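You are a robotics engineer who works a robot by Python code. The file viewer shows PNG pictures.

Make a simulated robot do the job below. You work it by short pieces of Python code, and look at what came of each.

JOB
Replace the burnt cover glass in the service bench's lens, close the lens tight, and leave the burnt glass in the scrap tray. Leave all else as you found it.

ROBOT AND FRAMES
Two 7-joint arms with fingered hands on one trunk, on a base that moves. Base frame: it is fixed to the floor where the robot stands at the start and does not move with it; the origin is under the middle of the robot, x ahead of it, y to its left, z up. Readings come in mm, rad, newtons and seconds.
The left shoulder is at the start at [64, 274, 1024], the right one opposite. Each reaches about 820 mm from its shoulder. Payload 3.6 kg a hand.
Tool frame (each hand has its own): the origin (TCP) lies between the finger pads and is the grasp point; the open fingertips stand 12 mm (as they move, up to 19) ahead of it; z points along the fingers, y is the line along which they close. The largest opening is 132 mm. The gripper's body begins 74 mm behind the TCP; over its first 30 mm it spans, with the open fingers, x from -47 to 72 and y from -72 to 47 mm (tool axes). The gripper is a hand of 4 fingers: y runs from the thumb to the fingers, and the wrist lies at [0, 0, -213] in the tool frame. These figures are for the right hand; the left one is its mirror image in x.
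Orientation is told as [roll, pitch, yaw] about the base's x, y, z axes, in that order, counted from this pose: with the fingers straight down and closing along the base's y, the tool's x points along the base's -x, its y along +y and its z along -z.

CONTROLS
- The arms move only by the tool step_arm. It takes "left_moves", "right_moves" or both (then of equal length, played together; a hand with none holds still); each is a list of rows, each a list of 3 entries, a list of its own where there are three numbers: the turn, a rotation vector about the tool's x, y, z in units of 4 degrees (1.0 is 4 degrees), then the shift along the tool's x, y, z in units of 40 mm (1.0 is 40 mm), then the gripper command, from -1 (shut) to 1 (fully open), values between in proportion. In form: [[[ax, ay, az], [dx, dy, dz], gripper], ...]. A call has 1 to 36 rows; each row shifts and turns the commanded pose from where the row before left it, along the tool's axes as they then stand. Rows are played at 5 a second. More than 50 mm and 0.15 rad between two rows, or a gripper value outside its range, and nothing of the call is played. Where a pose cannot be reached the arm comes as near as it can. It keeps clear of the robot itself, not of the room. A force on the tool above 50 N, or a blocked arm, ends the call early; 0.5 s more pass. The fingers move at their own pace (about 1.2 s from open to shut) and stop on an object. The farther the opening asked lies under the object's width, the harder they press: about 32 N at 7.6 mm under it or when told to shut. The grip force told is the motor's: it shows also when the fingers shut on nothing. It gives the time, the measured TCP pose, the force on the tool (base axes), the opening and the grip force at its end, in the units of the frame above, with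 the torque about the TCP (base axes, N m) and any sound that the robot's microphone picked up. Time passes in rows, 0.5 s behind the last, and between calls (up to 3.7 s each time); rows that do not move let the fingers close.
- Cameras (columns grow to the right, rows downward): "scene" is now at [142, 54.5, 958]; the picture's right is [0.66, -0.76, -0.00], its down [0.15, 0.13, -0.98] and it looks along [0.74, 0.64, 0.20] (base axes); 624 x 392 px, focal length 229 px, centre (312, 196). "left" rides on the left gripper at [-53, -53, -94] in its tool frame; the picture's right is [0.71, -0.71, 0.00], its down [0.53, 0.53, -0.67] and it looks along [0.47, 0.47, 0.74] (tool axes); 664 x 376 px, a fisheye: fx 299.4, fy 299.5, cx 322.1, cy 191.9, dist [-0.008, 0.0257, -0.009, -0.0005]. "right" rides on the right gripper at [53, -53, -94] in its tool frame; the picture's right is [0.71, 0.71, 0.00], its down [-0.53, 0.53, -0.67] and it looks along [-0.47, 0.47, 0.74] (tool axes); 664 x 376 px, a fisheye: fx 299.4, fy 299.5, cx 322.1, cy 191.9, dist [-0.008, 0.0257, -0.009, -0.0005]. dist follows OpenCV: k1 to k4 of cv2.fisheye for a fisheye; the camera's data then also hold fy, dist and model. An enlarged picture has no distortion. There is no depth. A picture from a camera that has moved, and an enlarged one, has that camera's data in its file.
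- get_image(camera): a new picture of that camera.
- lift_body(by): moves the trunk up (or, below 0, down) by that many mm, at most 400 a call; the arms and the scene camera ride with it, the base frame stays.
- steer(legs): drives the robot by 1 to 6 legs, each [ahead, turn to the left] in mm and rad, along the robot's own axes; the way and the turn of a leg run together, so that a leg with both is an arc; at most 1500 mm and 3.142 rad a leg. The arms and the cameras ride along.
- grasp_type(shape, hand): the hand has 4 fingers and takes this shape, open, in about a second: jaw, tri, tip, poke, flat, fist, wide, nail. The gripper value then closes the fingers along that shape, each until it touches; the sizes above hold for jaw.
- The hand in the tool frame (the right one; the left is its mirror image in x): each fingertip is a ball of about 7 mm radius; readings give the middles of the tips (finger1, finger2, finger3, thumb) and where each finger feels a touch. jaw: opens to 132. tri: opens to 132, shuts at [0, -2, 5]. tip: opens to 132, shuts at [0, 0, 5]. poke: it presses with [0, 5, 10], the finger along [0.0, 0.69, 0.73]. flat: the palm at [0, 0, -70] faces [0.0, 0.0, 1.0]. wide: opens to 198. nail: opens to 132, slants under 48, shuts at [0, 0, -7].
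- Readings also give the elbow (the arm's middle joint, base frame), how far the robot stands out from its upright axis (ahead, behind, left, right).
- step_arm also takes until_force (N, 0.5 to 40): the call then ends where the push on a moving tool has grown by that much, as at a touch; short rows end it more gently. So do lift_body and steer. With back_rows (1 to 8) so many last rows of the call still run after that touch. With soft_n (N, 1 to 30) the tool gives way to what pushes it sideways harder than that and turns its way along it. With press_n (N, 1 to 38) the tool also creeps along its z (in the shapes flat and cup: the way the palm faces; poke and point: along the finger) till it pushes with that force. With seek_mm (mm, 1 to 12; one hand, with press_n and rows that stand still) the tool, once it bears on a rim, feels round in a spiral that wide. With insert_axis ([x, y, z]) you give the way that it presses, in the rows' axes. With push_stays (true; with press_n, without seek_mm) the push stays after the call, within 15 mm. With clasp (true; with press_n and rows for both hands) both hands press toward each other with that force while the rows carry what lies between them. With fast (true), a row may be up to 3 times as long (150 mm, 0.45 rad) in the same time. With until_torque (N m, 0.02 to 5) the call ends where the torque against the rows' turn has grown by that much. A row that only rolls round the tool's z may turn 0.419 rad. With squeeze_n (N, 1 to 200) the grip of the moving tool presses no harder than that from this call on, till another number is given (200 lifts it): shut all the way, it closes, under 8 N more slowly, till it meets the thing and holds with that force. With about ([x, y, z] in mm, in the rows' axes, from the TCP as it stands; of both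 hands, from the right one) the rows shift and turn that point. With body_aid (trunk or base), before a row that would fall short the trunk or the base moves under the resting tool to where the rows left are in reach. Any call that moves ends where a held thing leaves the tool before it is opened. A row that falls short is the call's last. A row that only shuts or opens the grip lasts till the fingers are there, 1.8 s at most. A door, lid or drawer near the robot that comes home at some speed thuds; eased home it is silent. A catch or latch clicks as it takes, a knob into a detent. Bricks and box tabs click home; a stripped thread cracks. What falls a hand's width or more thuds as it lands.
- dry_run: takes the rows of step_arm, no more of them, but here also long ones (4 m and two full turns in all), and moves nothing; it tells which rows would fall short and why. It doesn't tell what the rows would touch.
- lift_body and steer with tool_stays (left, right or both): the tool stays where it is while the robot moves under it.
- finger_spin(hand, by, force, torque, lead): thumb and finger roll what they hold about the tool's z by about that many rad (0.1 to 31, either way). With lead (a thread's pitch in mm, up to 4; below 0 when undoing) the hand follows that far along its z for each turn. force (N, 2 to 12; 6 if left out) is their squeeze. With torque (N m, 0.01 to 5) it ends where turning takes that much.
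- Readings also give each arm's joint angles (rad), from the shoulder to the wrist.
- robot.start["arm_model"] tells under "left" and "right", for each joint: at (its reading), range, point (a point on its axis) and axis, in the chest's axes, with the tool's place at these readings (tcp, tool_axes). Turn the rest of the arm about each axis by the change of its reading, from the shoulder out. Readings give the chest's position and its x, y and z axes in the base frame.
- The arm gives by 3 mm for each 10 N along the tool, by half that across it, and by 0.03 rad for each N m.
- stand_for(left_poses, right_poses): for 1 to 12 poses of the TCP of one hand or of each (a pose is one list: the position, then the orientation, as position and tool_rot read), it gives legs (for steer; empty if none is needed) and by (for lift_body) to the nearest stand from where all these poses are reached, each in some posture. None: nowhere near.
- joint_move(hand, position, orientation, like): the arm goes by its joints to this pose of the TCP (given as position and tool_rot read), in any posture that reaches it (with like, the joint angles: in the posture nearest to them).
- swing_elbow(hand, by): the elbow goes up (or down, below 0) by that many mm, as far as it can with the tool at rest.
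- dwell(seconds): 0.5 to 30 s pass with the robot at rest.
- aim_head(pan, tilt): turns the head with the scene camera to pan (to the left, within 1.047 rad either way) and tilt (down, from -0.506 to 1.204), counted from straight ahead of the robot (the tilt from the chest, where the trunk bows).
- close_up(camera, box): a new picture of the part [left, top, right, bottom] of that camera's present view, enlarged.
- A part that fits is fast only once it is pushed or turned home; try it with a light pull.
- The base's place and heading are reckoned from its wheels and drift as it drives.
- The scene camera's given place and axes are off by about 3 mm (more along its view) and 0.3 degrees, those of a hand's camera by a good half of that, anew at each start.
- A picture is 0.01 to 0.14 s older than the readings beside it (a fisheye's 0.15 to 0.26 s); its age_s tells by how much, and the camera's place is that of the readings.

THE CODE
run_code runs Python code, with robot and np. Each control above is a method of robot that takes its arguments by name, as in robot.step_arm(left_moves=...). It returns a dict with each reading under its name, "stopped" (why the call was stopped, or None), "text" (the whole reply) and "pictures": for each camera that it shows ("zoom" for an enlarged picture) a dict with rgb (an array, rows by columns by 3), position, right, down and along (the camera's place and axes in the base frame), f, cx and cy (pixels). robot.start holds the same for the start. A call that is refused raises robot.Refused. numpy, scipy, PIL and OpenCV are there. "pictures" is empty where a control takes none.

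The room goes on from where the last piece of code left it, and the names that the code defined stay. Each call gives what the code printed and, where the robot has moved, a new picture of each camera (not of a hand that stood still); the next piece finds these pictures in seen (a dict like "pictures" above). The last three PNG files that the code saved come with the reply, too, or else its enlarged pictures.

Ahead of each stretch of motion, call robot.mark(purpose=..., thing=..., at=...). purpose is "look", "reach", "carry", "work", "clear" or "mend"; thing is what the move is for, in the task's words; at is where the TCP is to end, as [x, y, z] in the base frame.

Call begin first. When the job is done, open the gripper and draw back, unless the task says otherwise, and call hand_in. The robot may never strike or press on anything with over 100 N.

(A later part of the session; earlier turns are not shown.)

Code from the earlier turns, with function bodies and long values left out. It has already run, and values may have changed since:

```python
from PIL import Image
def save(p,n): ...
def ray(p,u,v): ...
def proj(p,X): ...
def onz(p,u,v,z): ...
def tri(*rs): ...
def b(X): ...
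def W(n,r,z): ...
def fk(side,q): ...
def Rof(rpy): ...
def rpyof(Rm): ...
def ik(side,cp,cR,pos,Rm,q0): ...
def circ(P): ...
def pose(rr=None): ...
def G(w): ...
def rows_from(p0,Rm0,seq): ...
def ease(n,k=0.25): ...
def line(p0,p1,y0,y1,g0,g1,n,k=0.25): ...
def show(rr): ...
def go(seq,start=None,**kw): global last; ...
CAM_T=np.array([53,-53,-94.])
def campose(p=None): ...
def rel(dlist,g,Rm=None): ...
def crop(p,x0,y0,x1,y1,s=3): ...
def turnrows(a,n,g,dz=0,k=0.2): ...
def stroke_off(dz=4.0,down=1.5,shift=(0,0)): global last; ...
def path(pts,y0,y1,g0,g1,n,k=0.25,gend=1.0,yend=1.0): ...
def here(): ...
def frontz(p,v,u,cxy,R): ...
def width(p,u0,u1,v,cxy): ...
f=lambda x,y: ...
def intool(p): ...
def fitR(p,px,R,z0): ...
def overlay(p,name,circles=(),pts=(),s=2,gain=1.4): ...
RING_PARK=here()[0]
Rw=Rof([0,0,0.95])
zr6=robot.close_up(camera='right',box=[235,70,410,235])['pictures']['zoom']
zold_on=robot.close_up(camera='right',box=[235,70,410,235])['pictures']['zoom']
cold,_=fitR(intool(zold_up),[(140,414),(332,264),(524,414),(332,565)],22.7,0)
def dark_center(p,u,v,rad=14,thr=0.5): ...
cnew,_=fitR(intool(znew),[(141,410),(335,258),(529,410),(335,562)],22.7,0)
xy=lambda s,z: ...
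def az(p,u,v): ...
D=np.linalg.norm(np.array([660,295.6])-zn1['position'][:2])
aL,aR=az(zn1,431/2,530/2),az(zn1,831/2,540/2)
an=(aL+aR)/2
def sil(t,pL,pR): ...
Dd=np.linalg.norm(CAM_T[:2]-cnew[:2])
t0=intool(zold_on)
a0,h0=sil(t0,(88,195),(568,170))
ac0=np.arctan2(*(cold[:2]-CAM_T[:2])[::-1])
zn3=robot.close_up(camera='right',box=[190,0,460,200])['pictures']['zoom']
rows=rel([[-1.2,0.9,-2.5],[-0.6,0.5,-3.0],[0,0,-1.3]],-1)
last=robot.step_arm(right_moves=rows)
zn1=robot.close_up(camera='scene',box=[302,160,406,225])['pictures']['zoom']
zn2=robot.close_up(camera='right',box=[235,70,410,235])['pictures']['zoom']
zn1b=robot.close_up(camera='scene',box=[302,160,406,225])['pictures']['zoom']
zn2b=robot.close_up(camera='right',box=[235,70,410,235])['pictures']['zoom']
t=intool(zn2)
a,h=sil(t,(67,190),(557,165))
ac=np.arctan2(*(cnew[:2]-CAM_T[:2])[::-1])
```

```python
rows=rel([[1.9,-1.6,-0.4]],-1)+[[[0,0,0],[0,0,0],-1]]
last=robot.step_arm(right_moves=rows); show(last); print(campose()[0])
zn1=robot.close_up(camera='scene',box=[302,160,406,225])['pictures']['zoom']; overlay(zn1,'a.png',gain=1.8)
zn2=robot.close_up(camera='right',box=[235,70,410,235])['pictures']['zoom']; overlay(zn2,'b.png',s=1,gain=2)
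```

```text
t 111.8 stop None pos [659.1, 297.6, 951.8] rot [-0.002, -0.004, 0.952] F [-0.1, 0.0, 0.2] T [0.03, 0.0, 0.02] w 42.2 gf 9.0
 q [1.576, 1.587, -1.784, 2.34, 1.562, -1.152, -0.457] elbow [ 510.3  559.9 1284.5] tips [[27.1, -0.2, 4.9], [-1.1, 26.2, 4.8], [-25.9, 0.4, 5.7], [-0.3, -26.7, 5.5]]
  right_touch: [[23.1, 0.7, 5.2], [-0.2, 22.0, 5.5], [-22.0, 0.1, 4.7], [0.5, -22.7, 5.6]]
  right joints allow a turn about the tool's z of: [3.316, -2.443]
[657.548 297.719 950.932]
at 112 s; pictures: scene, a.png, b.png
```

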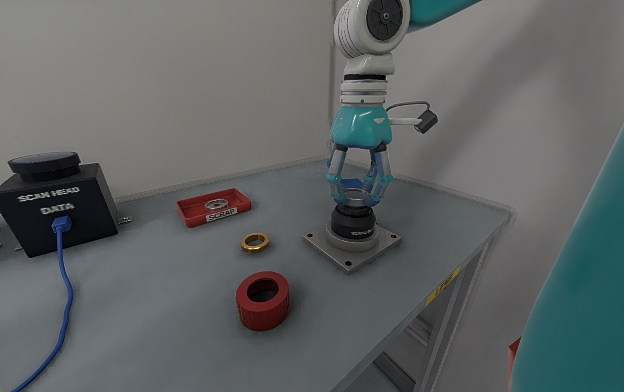

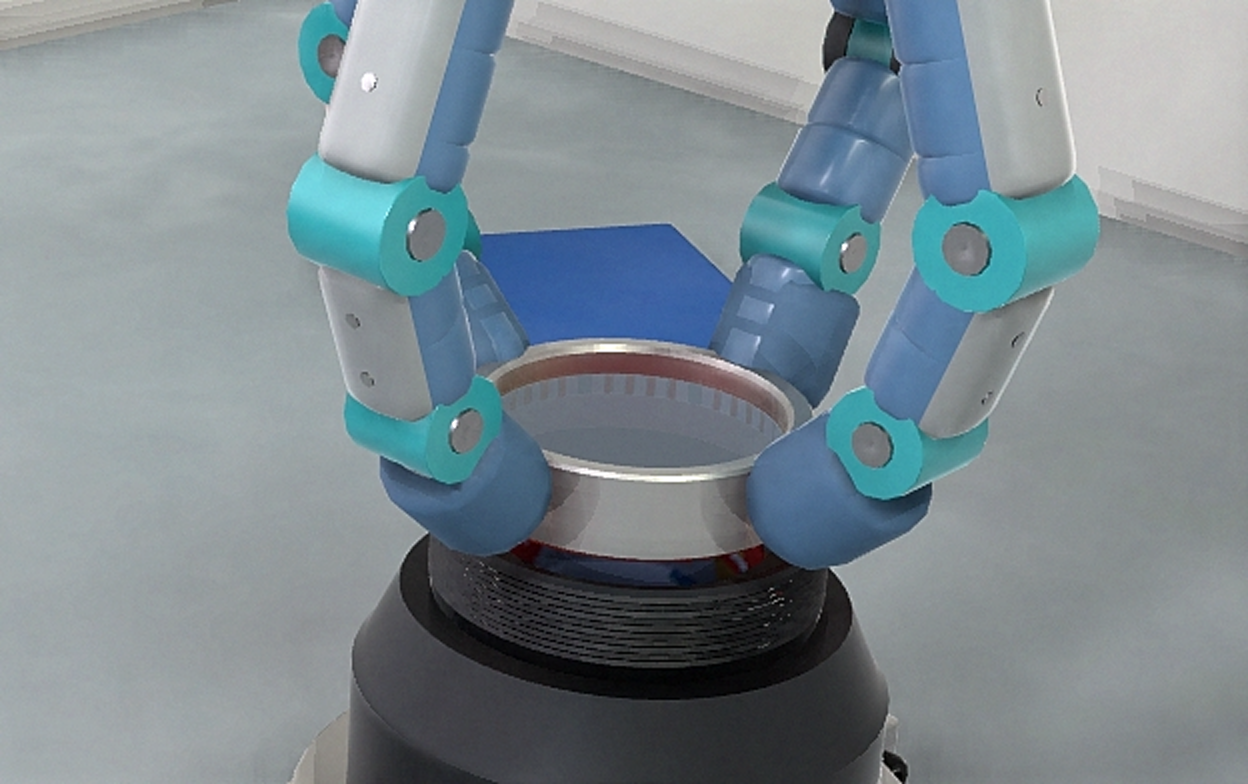

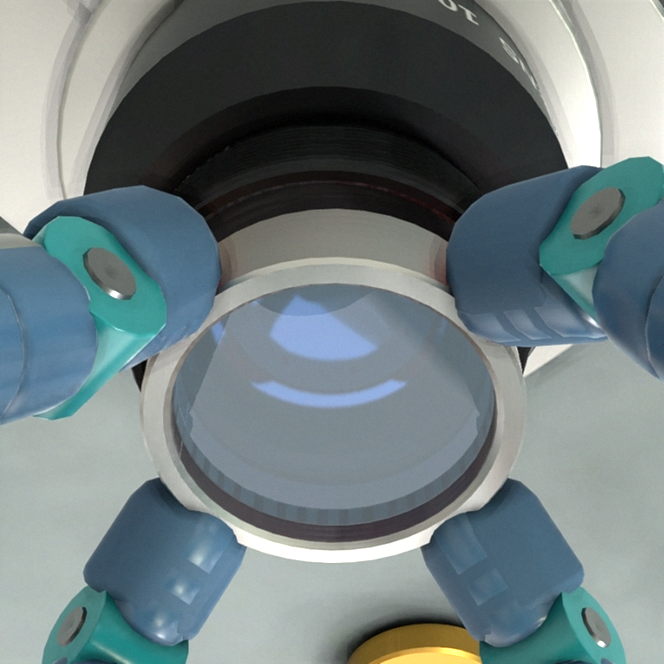

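```python
robot.mark(purpose='carry',thing='new cover glass',at=[658.7,297.3,945.8])
rows=rel([[0.5,-0.5,-1.0],[0.1,-0.1,-1.2]]+[[0,0,-1.0]]*7,-1)
last=robot.step_arm(right_moves=rows,until_force=3); show(last); print(campose()[0])
zn1=robot.close_up(camera='scene',box=[302,160,406,225])['pictures']['zoom']; overlay(zn1,'a.png',gain=1.8)
zn2=robot.close_up(camera='right',box=[235,70,410,235])['pictures']['zoom']; overlay(zn2,'b.png',s=1,gain=2)
```

```text
t 113.9 stop stopped in row 8 (right hand): the force on the tool changed by as much as was asked; the commanded pose now lies on the row's line, as far along as the tool got pos [659.5, 296.5, 947.6] rot [-0.002, -0.004, 0.952] F [-0.2, 0.5, -0.8] T [0.01, -0.04, 0.0] w 42.2 gf 9.9
 q [1.562, 1.583, -1.787, 2.339, 1.546, -1.141, -0.456] elbow [ 509.3  558.4 1282.2] tips [[27.1, -0.2, 4.9], [-1.1, 26.2, 4.8], [-27.3, -0.7, 5.5], [-0.3, -26.7, 5.5]]
  right_touch: [[22.3, -0.3, 4.7], [0.0, 22.5, 5.6], [-23.3, 0.2, 5.4], [-0.1, -23.1, 4.0]]
  right joints allow a turn about the tool's z of: [3.316, -2.443]
  stopped in row 8 (right hand): the force on the tool changed by as much as was asked; the commanded pose now lies on the row's line, as far along as the tool got
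[659.318 296.787 946.311]
at 114 s; pictures: scene, right, a.png, b.png
```

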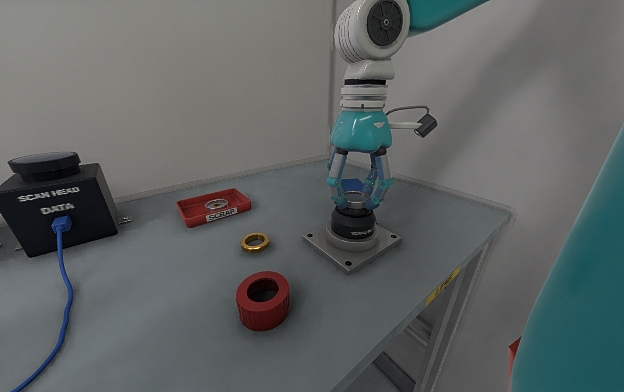

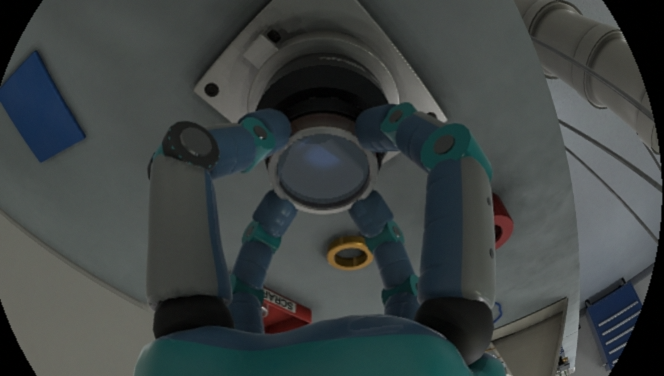

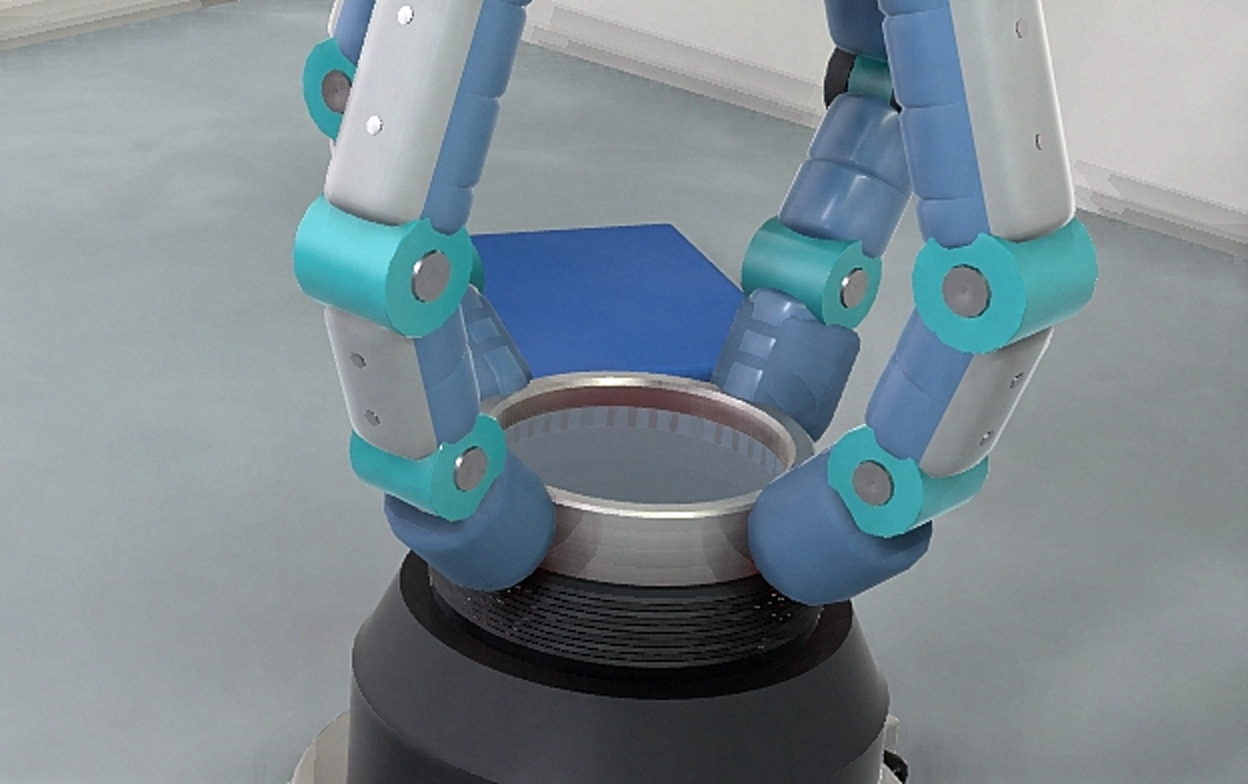

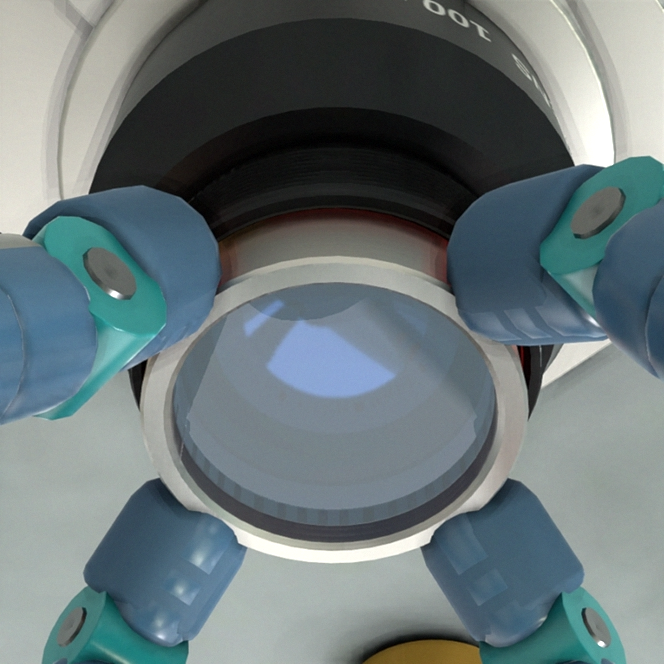

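```python
NEW_ON=here()[0]
robot.mark(purpose='clear',thing='new cover glass',at=[float(NEW_ON[0]),float(NEW_ON[1]),975])
last=robot.step_arm(right_moves=[[[0,0,0],[0,0,0],G(58)]]); show(last)
zn1=robot.close_up(camera='scene',box=[302,160,406,225])['pictures']['zoom']
overlay(zn1,'a.png',[((660,295.6,945.5),22.3,(255,0,0)),((660,295.6,936),25.3,(0,255,0))],gain=1.8)
zn2=robot.close_up(camera='right',box=[235,70,410,235])['pictures']['zoom']
Image.fromarray(np.clip(np.hstack([zr6['rgb'],zn2['rgb']])*2.0,0,255).astype(np.uint8)).save('b.png')
```

```text
t 115.1 stop None pos [659.4, 296.2, 947.9] rot [-0.002, -0.004, 0.952] F [-1.0, -0.2, -0.7] T [0.0, 0.03, 0.01] w 57.6 gf 0.1
 q [1.564, 1.583, -1.787, 2.339, 1.546, -1.141, -0.456] elbow [ 509.3  558.4 1282.2] tips [[34.9, 0.0, 4.9], [0.5, 35.3, 5.3], [-35.0, 0.2, 5.8], [-0.3, -34.2, 4.1]]
  right_mean force: [0.05, 0.17, 0.02]
  right joints allow a turn about the tool's z of: [3.316, -2.443]
at 115 s; pictures: scene, right, a.png, b.png
```

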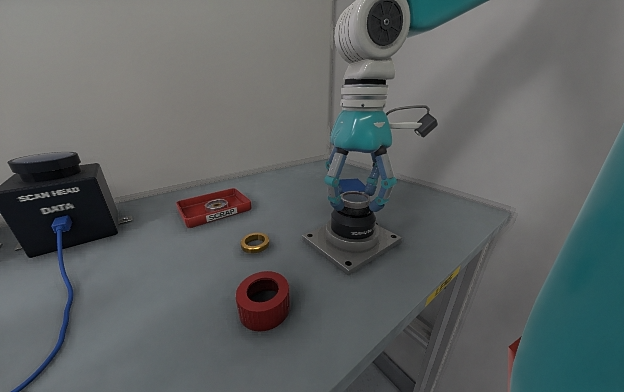

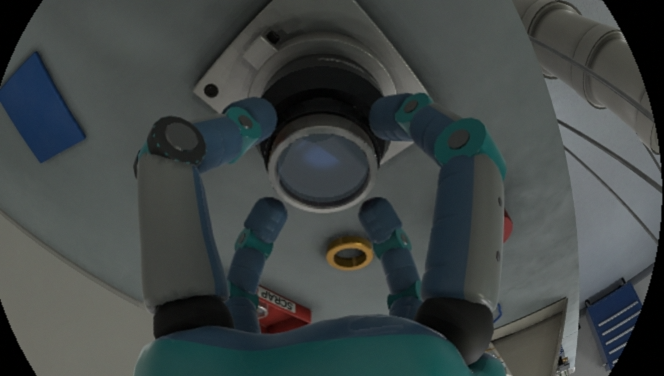

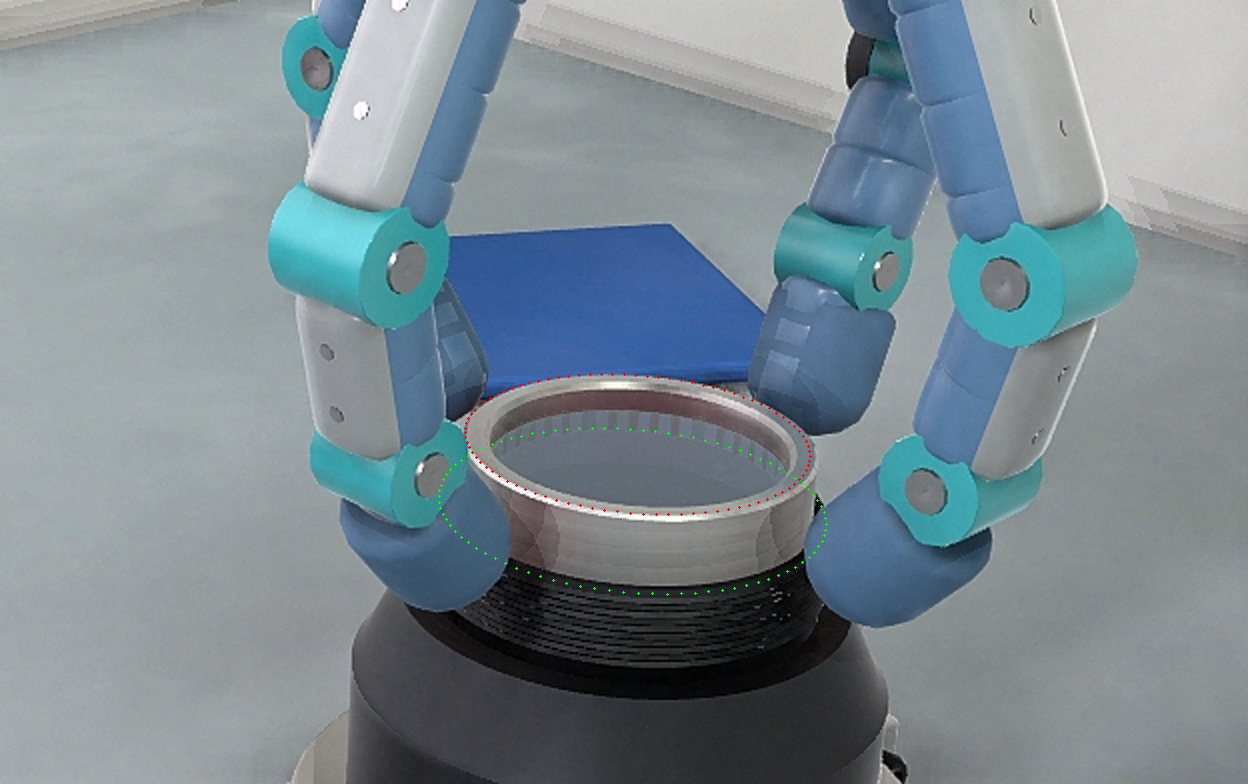

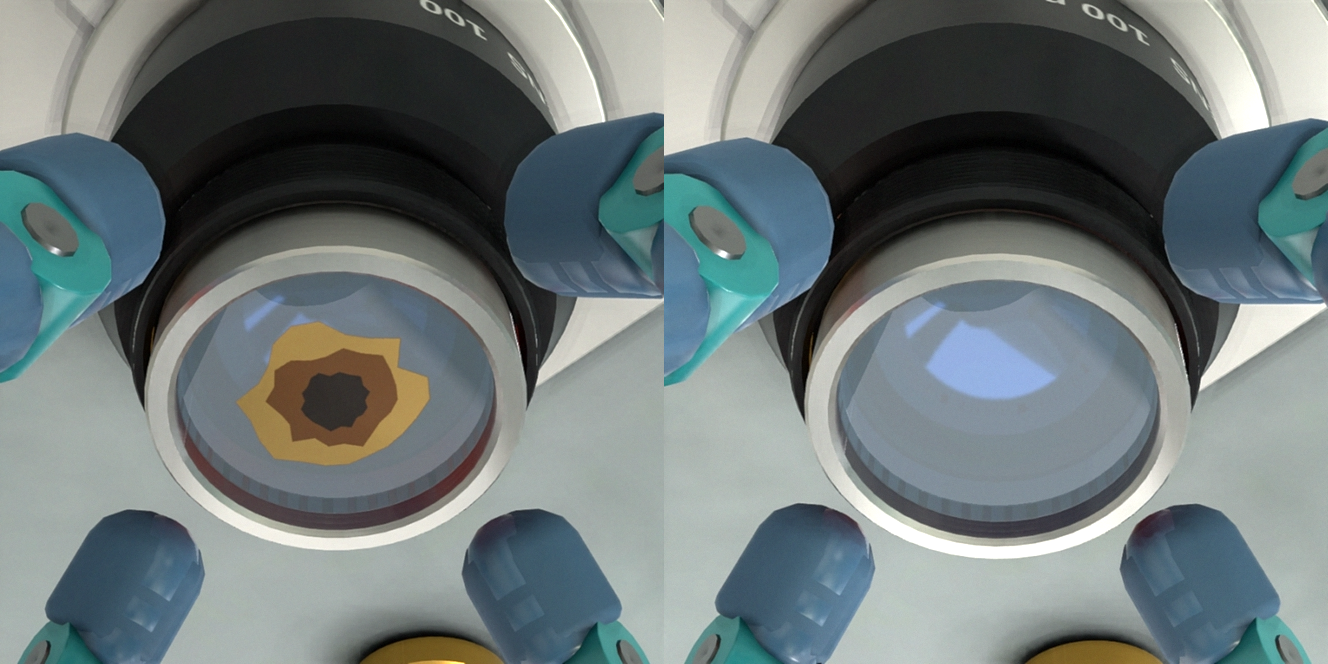

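```python
st=here(); P0=st[0]; T_=RING_PARK*[1,1,0]+[-0.5,0,0]; xy=lambda s,z:(P0*(1-s)+s*T_)*[1,1,0]+[0,0,z]
robot.mark(purpose='reach',thing='brass ring',at=[float(T_[0]),float(T_[1]),874])
seq=path([P0,xy(0,965),xy(0.12,980),xy(0.5,975),xy(0.88,940),xy(1,908),xy(1,892)],0.95,0.95,G(58),G(60),13,0.3)
go(seq,start=st); print(campose()[0])
```

```text
t 118.0 stop None pos [605.3, 450.0, 892.0] rot [-0.002, -0.004, 0.952] F [0.2, -0.2, 1.2] T [0.03, 0.0, 0.0] w 59.8 gf 0.2
 q [1.529, 1.002, -1.724, 1.904, 1.571, -1.124, -0.298] elbow [ 640.5  437.  1229.4] tips [[36.0, -0.2, 5.1], [-0.2, 35.9, 5.3], [-36.0, 0.8, 4.6], [0.0, -36.2, 5.3]]
  right joints allow a turn about the tool's z of: [3.316, -2.618]
[606.084 451.415 890.429]
at 118 s; pictures: scene, right
```

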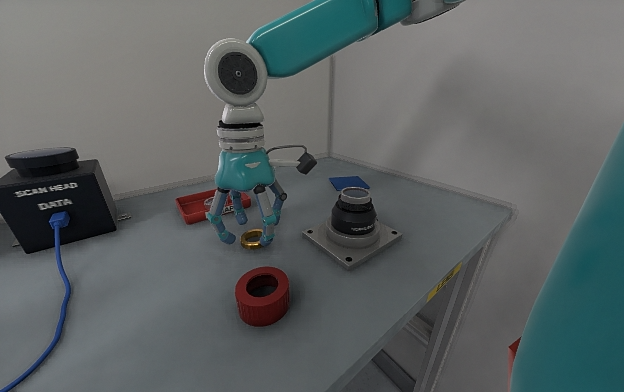

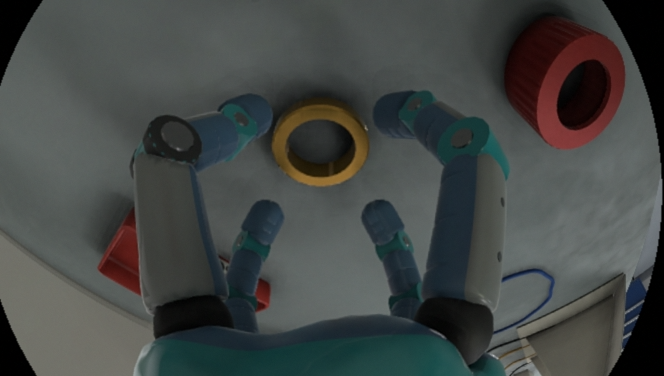

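```python
zr11=robot.close_up(camera='right',box=[235,40,410,205])['pictures']['zoom']; overlay(zr11,'b.png',s=1)
zn1=robot.close_up(camera='scene',box=[302,170,406,235])['pictures']['zoom']
overlay(zn1,'a.png',[((660,295.6,945.5),22.3,(255,0,0))],gain=1.8); print(campose()[0])
```

```text
[606.084 451.415 890.429]
at 118 s; pictures: b.png, a.png
```

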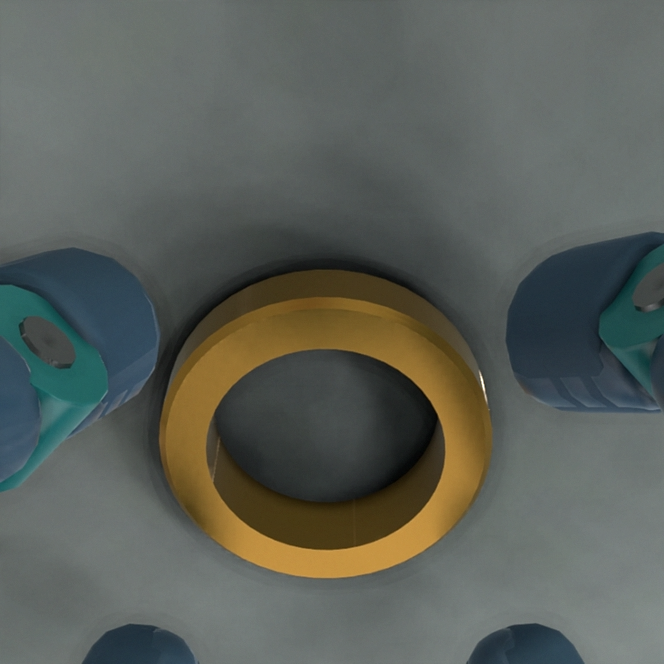

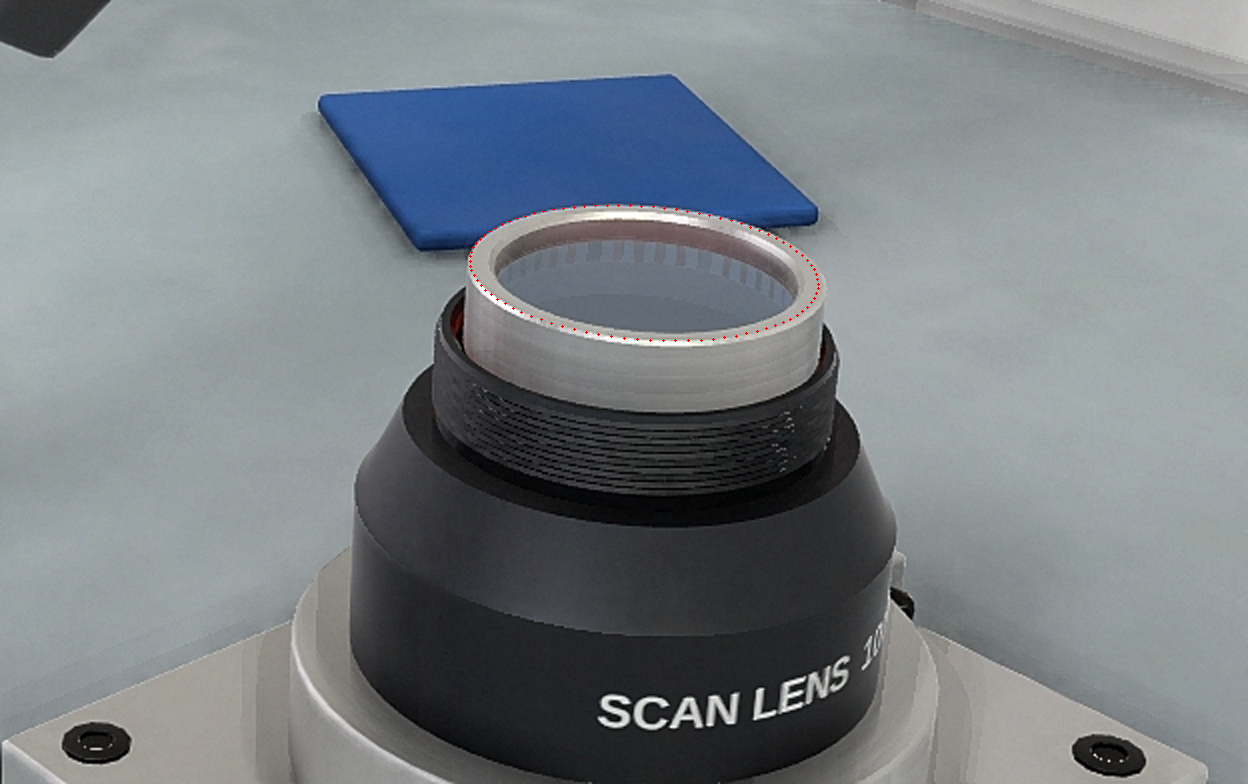

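```python
c11,_=fitR(intool(zr11),[(160,438),(326,297),(493,438),(326,578)],22.7,20); d=Rw@(c11-np.array([-1.3,1.6,3.7])); print(c11,_,d)
rows=rel([d*[0.5,0.5,0.25],d*[0.5,0.5,0.4],d*[0,0,0.25],d*[0,0,0.1]],G(56))
last=robot.step_arm(right_moves=rows,until_force=4); show(last); print(campose()[0])
zr12=robot.close_up(camera='right',box=[235,70,410,235])['pictures']['zoom']; overlay(zr12,'b.png',s=1)
z=robot.close_up(camera='scene',box=[200,200,304,265])['pictures']['zoom']; overlay(z,'a.png')
```

```text
[-2.267  1.19  21.628] 0.01 [  0.896   0.548 -17.928]
t 119.2 stop None pos [608.3, 452.0, 874.5] rot [-0.002, -0.004, 0.952] F [0.4, -0.4, -0.2] T [-0.02, 0.0, -0.03] w 55.3 gf 0.1
 q [1.52, 0.981, -1.761, 1.88, 1.555, -1.086, -0.298] elbow [ 641.9  430.3 1222.8] tips [[35.3, -0.7, 4.8], [0.2, 35.4, 4.6], [-35.2, 0.0, 5.2], [0.1, -34.5, 5.3]]
  right joints allow a turn about the tool's z of: [3.316, -2.618]
[606.794 452.355 873.402]
at 119 s; pictures: scene, right, b.png, a.png
```

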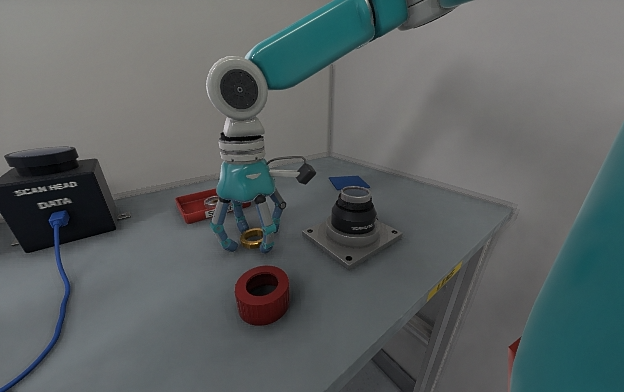

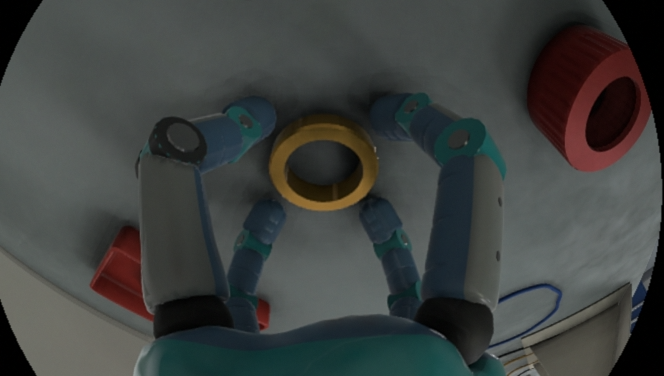

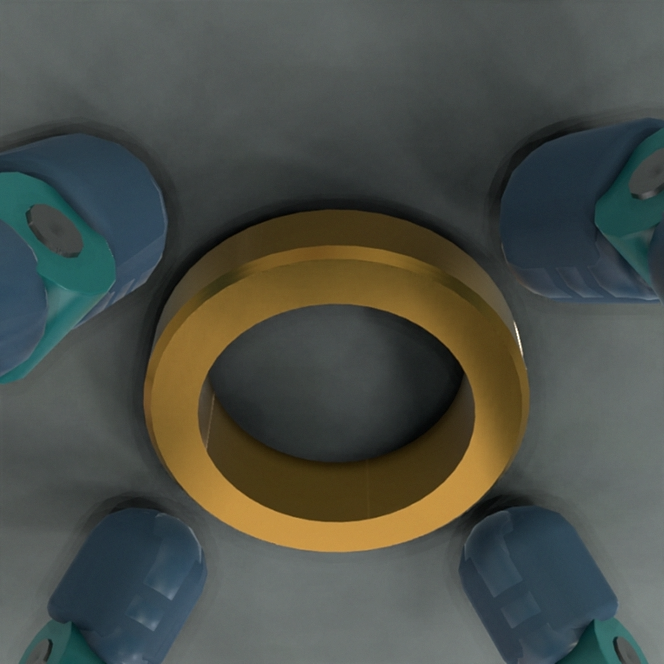

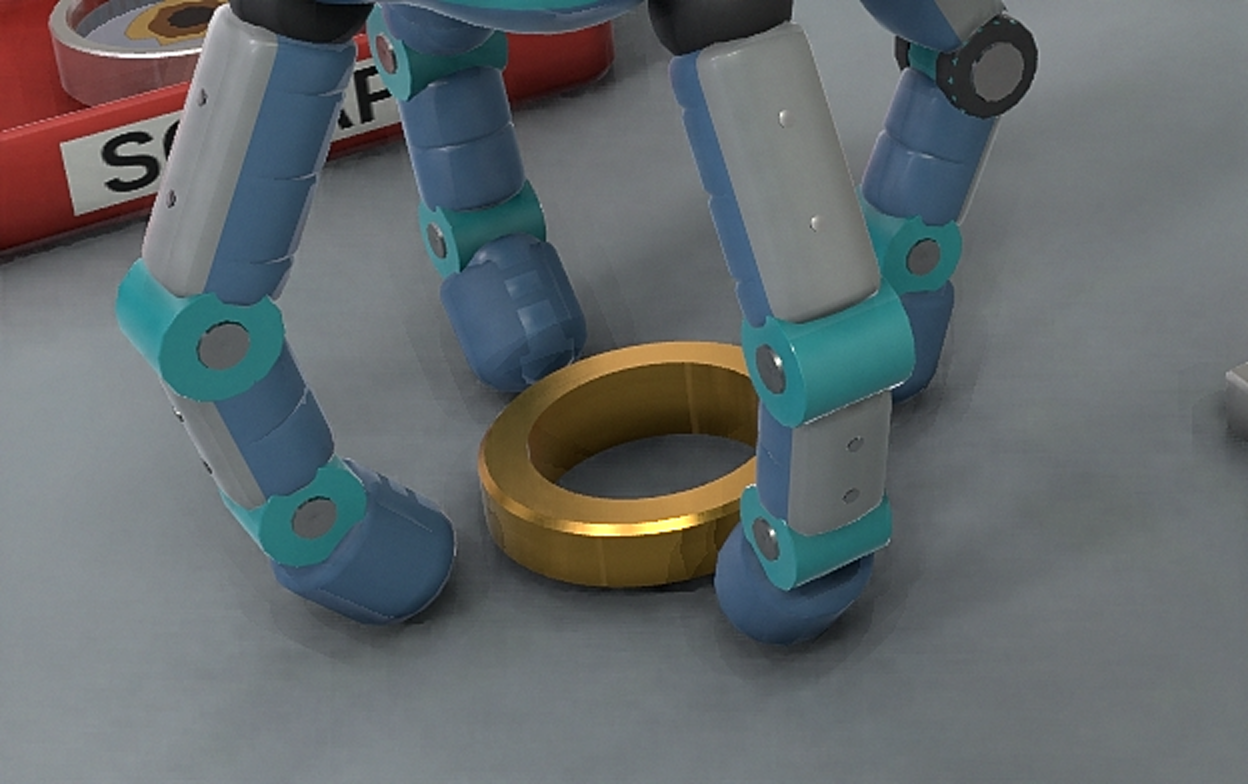

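```python
last=robot.step_arm(right_moves=[[[0,0,0],[0,0,0],-1]],squeeze_n=9); show(last)
assert 39<last['right_width']<47 and len(last.get('right_touch',[]))==4
st=here(); P0=st[0]; C=np.array([659.2,297.0,0]); xy=lambda s,z:(P0*(1-s)+s*C)*[1,1,0]+[0,0,z]
robot.mark(purpose='carry',thing='brass ring',at=[659.2,297.0,955])
seq=path([P0,xy(0,895),xy(0.15,950),xy(0.55,985),xy(0.93,982),xy(1,972),xy(1,962)],0.952,0.952,-1,-1,14,0.3)
seq+=[seq[-1]]
go(seq,start=st); print(campose()[0])
```

```text
t 120.3 stop None pos [608.5, 452.0, 874.6] rot [-0.002, -0.004, 0.952] F [-0.3, 0.4, 0.5] T [0.0, 0.04, 0.0] w 41.0 gf 9.1
 q [1.52, 0.981, -1.761, 1.881, 1.553, -1.084, -0.298] elbow [ 641.9  430.3 1222.8] tips [[29.1, 0.6, 4.8], [0.5, 29.1, 5.0], [-27.3, 0.3, 5.4], [0.2, -26.3, 4.9]]
  right_mean force: [0.23, -0.13, 0.04]
  right_touch: [[24.1, 0.7, 5.1], [-1.6, 23.9, 4.7], [-22.0, -0.9, 5.1], [0.7, -21.5, 4.6]]
  right joints allow a turn about the tool's z of: [3.316, -2.618]
t 123.8 stop None pos [657.7, 295.2, 961.1] rot [-0.002, -0.004, 0.952] F [0.5, -0.5, 0.5] T [0.04, 0.01, 0.02] w 39.7 gf 8.9
 q [1.567, 1.613, -1.719, 2.354, 1.6, -1.196, -0.471] elbow [ 504.1  564.4 1279.2] tips [[27.0, -0.1, 5.2], [-0.5, 27.8, 5.4], [-26.0, -0.3, 4.7], [-0.1, -25.5, 5.0]]
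  right_touch: [[23.2, 0.8, 5.4], [-0.4, 23.9, 5.0], [-21.9, -1.7, 5.1], [0.8, -20.8, 4.8]]
  right joints allow a turn about the tool's z of: [3.316, -2.443]
[657.521 296.375 961.105]
at 124 s; pictures: scene, right
```

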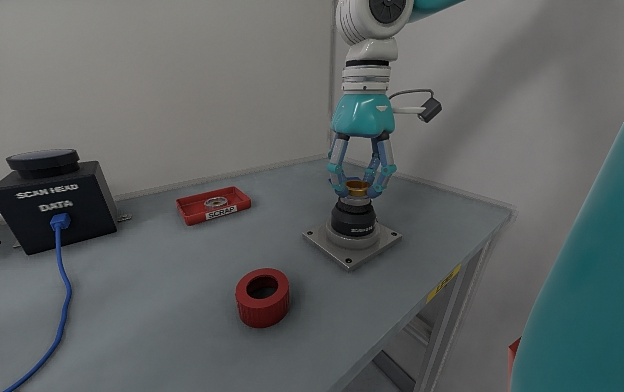

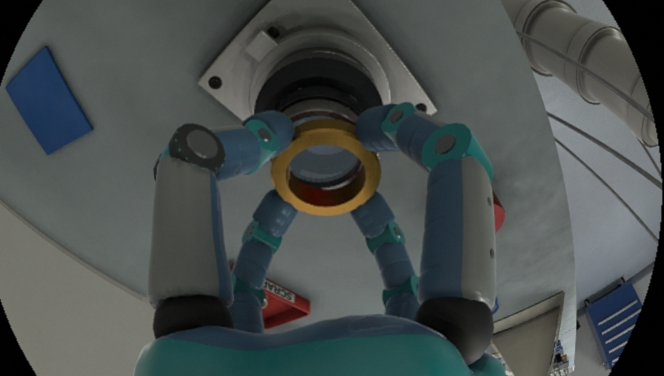

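```python
zn1=robot.close_up(camera='scene',box=[302,160,406,225])['pictures']['zoom']; overlay(zn1,'a.png',gain=1.8)
zn2=robot.close_up(camera='right',box=[235,70,410,235])['pictures']['zoom']; overlay(zn2,'b.png',s=1,gain=2); print(campose()[0])
```

```text
[657.521 296.375 961.105]
at 124 s; pictures: a.png, b.png
```

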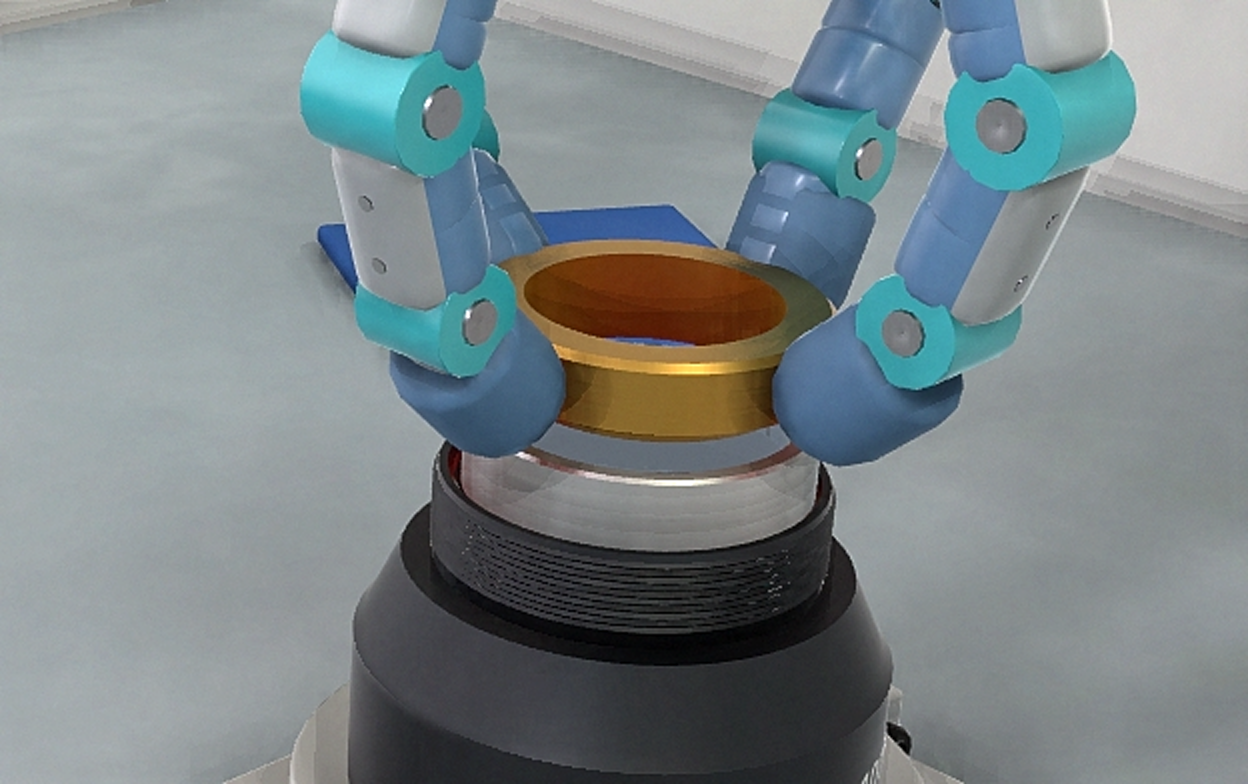

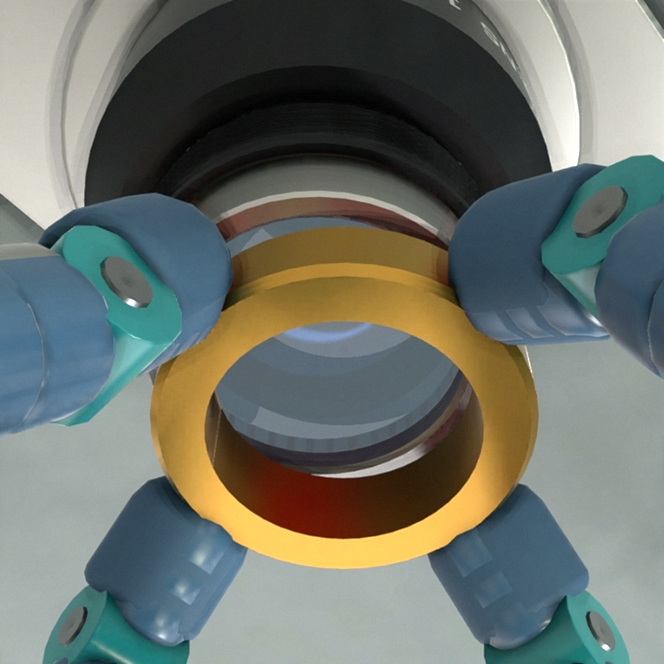

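```python
D=np.linalg.norm(np.array([660,295.6])-zn1['position'][:2])
a_ring=(az(zn1,525/2,290/2)+az(zn1,788/2,308/2))/2
a_cell=(az(zn1,461/2,470/2)+az(zn1,819/2,480/2))/2
a_neck=(az(zn1,431/2,510/2)+az(zn1,834/2,520/2))/2
sl=(a_cell-a_ring)*D; print('cell is left of ring by',sl,'neck',(a_neck-a_ring)*D)
t=intool(zn2)
cr,_=fitR(t,[(150,416),(344,263),(538,416),(344,569)],22.7,0); print(cr,_)
a,h=sil(t,(85,200),(551,165)); ac=np.arctan2(*(cr[:2]-CAM_T[:2])[::-1]); hl=(a-ac)*Dd; print(Dd*np.sin(h),'lens is left of ring by',hl)
d=np.linalg.solve([[0.986,0.163],[-0.033,1]],[hl,sl]); print(d)
```

```text
cell is left of ring by 0.3347767186761767 neck 0.9507687546240006
[-0.631  2.526  0.612] 0.09
34.23973951507508 lens is left of ring by 2.359933401557987
[2.325 0.412]
at 124 s; pictures: none, as the robot has not moved
```

```python
rows=rel([[1.6,0.2,-1.2],[0.5,0.1,-1.0]],-1)+[[[0,0,0],[0,0,0],-1]]
last=robot.step_arm(right_moves=rows); show(last); print(campose()[0])
zn1=robot.close_up(camera='scene',box=[302,160,406,225])['pictures']['zoom']; overlay(zn1,'a.png',gain=1.8)
zn2=robot.close_up(camera='right',box=[235,70,410,235])['pictures']['zoom']; overlay(zn2,'b.png',s=1,gain=2)
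```

```text
t 125.0 stop None pos [660.9, 295.6, 960.9] rot [-0.002, -0.004, 0.952] F [0.2, -0.7, -0.1] T [0.01, -0.02, 0.03] w 39.7 gf 9.2
 q [1.562, 1.614, -1.721, 2.349, 1.595, -1.192, -0.475] elbow [ 505.5  559.6 1282.2] tips [[27.0, -0.1, 5.2], [-0.5, 27.8, 5.4], [-26.0, -0.3, 4.7], [-0.1, -25.5, 5.0]]
  right_touch: [[23.1, 1.5, 5.0], [-1.1, 24.3, 5.6], [-21.5, -1.4, 5.6], [0.6, -20.9, 4.7]]
  right joints allow a turn about the tool's z of: [3.491, -2.443]
[659.092 295.439 958.802]
at 125 s; pictures: scene, a.png, b.png
```

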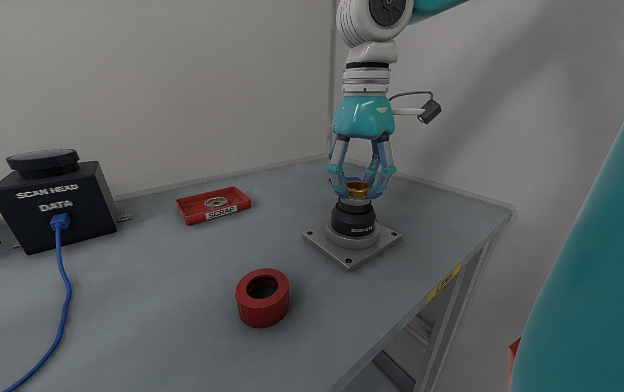

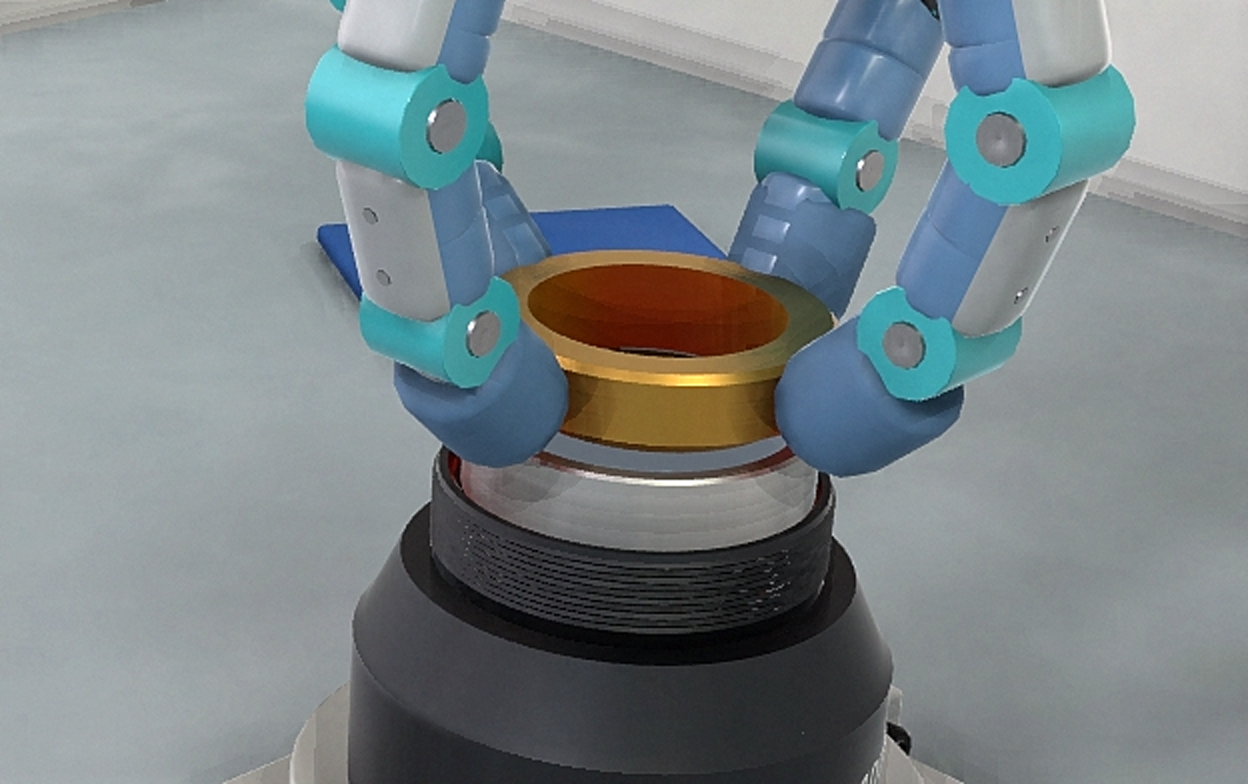

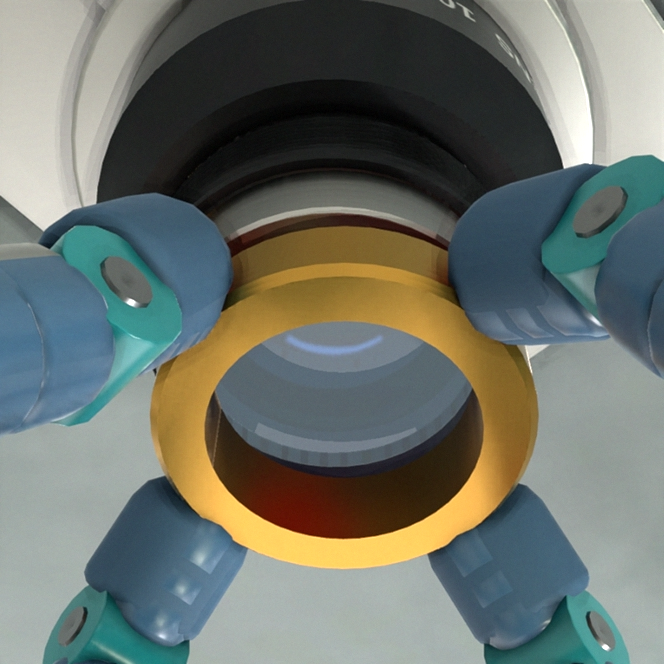

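```python
rows=rel([[0.6,0.6,-0.8],[0.1,0.1,-1.2]]+[[0,0,-1.0]]*8,-1)
last=robot.step_arm(right_moves=rows,until_force=3); show(last); print(campose()[0])
zn1=robot.close_up(camera='scene',box=[302,160,406,225])['pictures']['zoom']; overlay(zn1,'a.png',[((660,295.6,954.5),21.8,(255,0,0))],gain=1.8)
zn2=robot.close_up(camera='right',box=[235,70,410,235])['pictures']['zoom']; overlay(zn2,'b.png',s=1,gain=2)
```

```text
t 126.9 stop stopped in row 7 (right hand): the force on the tool changed by as much as was asked; the commanded pose now lies on the row's line, as far along as the tool got pos [659.5, 297.3, 954.3] rot [-0.002, -0.004, 0.952] F [-0.5, -0.1, 2.0] T [-0.01, 0.03, -0.04] w 39.0 gf 9.1
 q [1.548, 1.6, -1.724, 2.339, 1.583, -1.182, -0.471] elbow [ 507.1  562.7 1276.7] tips [[27.0, -0.1, 5.2], [-0.5, 27.8, 5.4], [-26.0, -0.3, 4.7], [-0.1, -25.5, 5.0]]
  right_touch: [[22.7, 1.1, 5.3], [-1.3, 23.8, 5.1], [-21.8, -1.0, 5.0], [1.1, -21.3, 5.2]]
  right joints allow a turn about the tool's z of: [3.316, -2.443]
  stopped in row 7 (right hand): the force on the tool changed by as much as was asked; the commanded pose now lies on the row's line, as far along as the tool got
[658.883 297.565 954.411]
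at 127 s; pictures: scene, right, a.png, b.png
```

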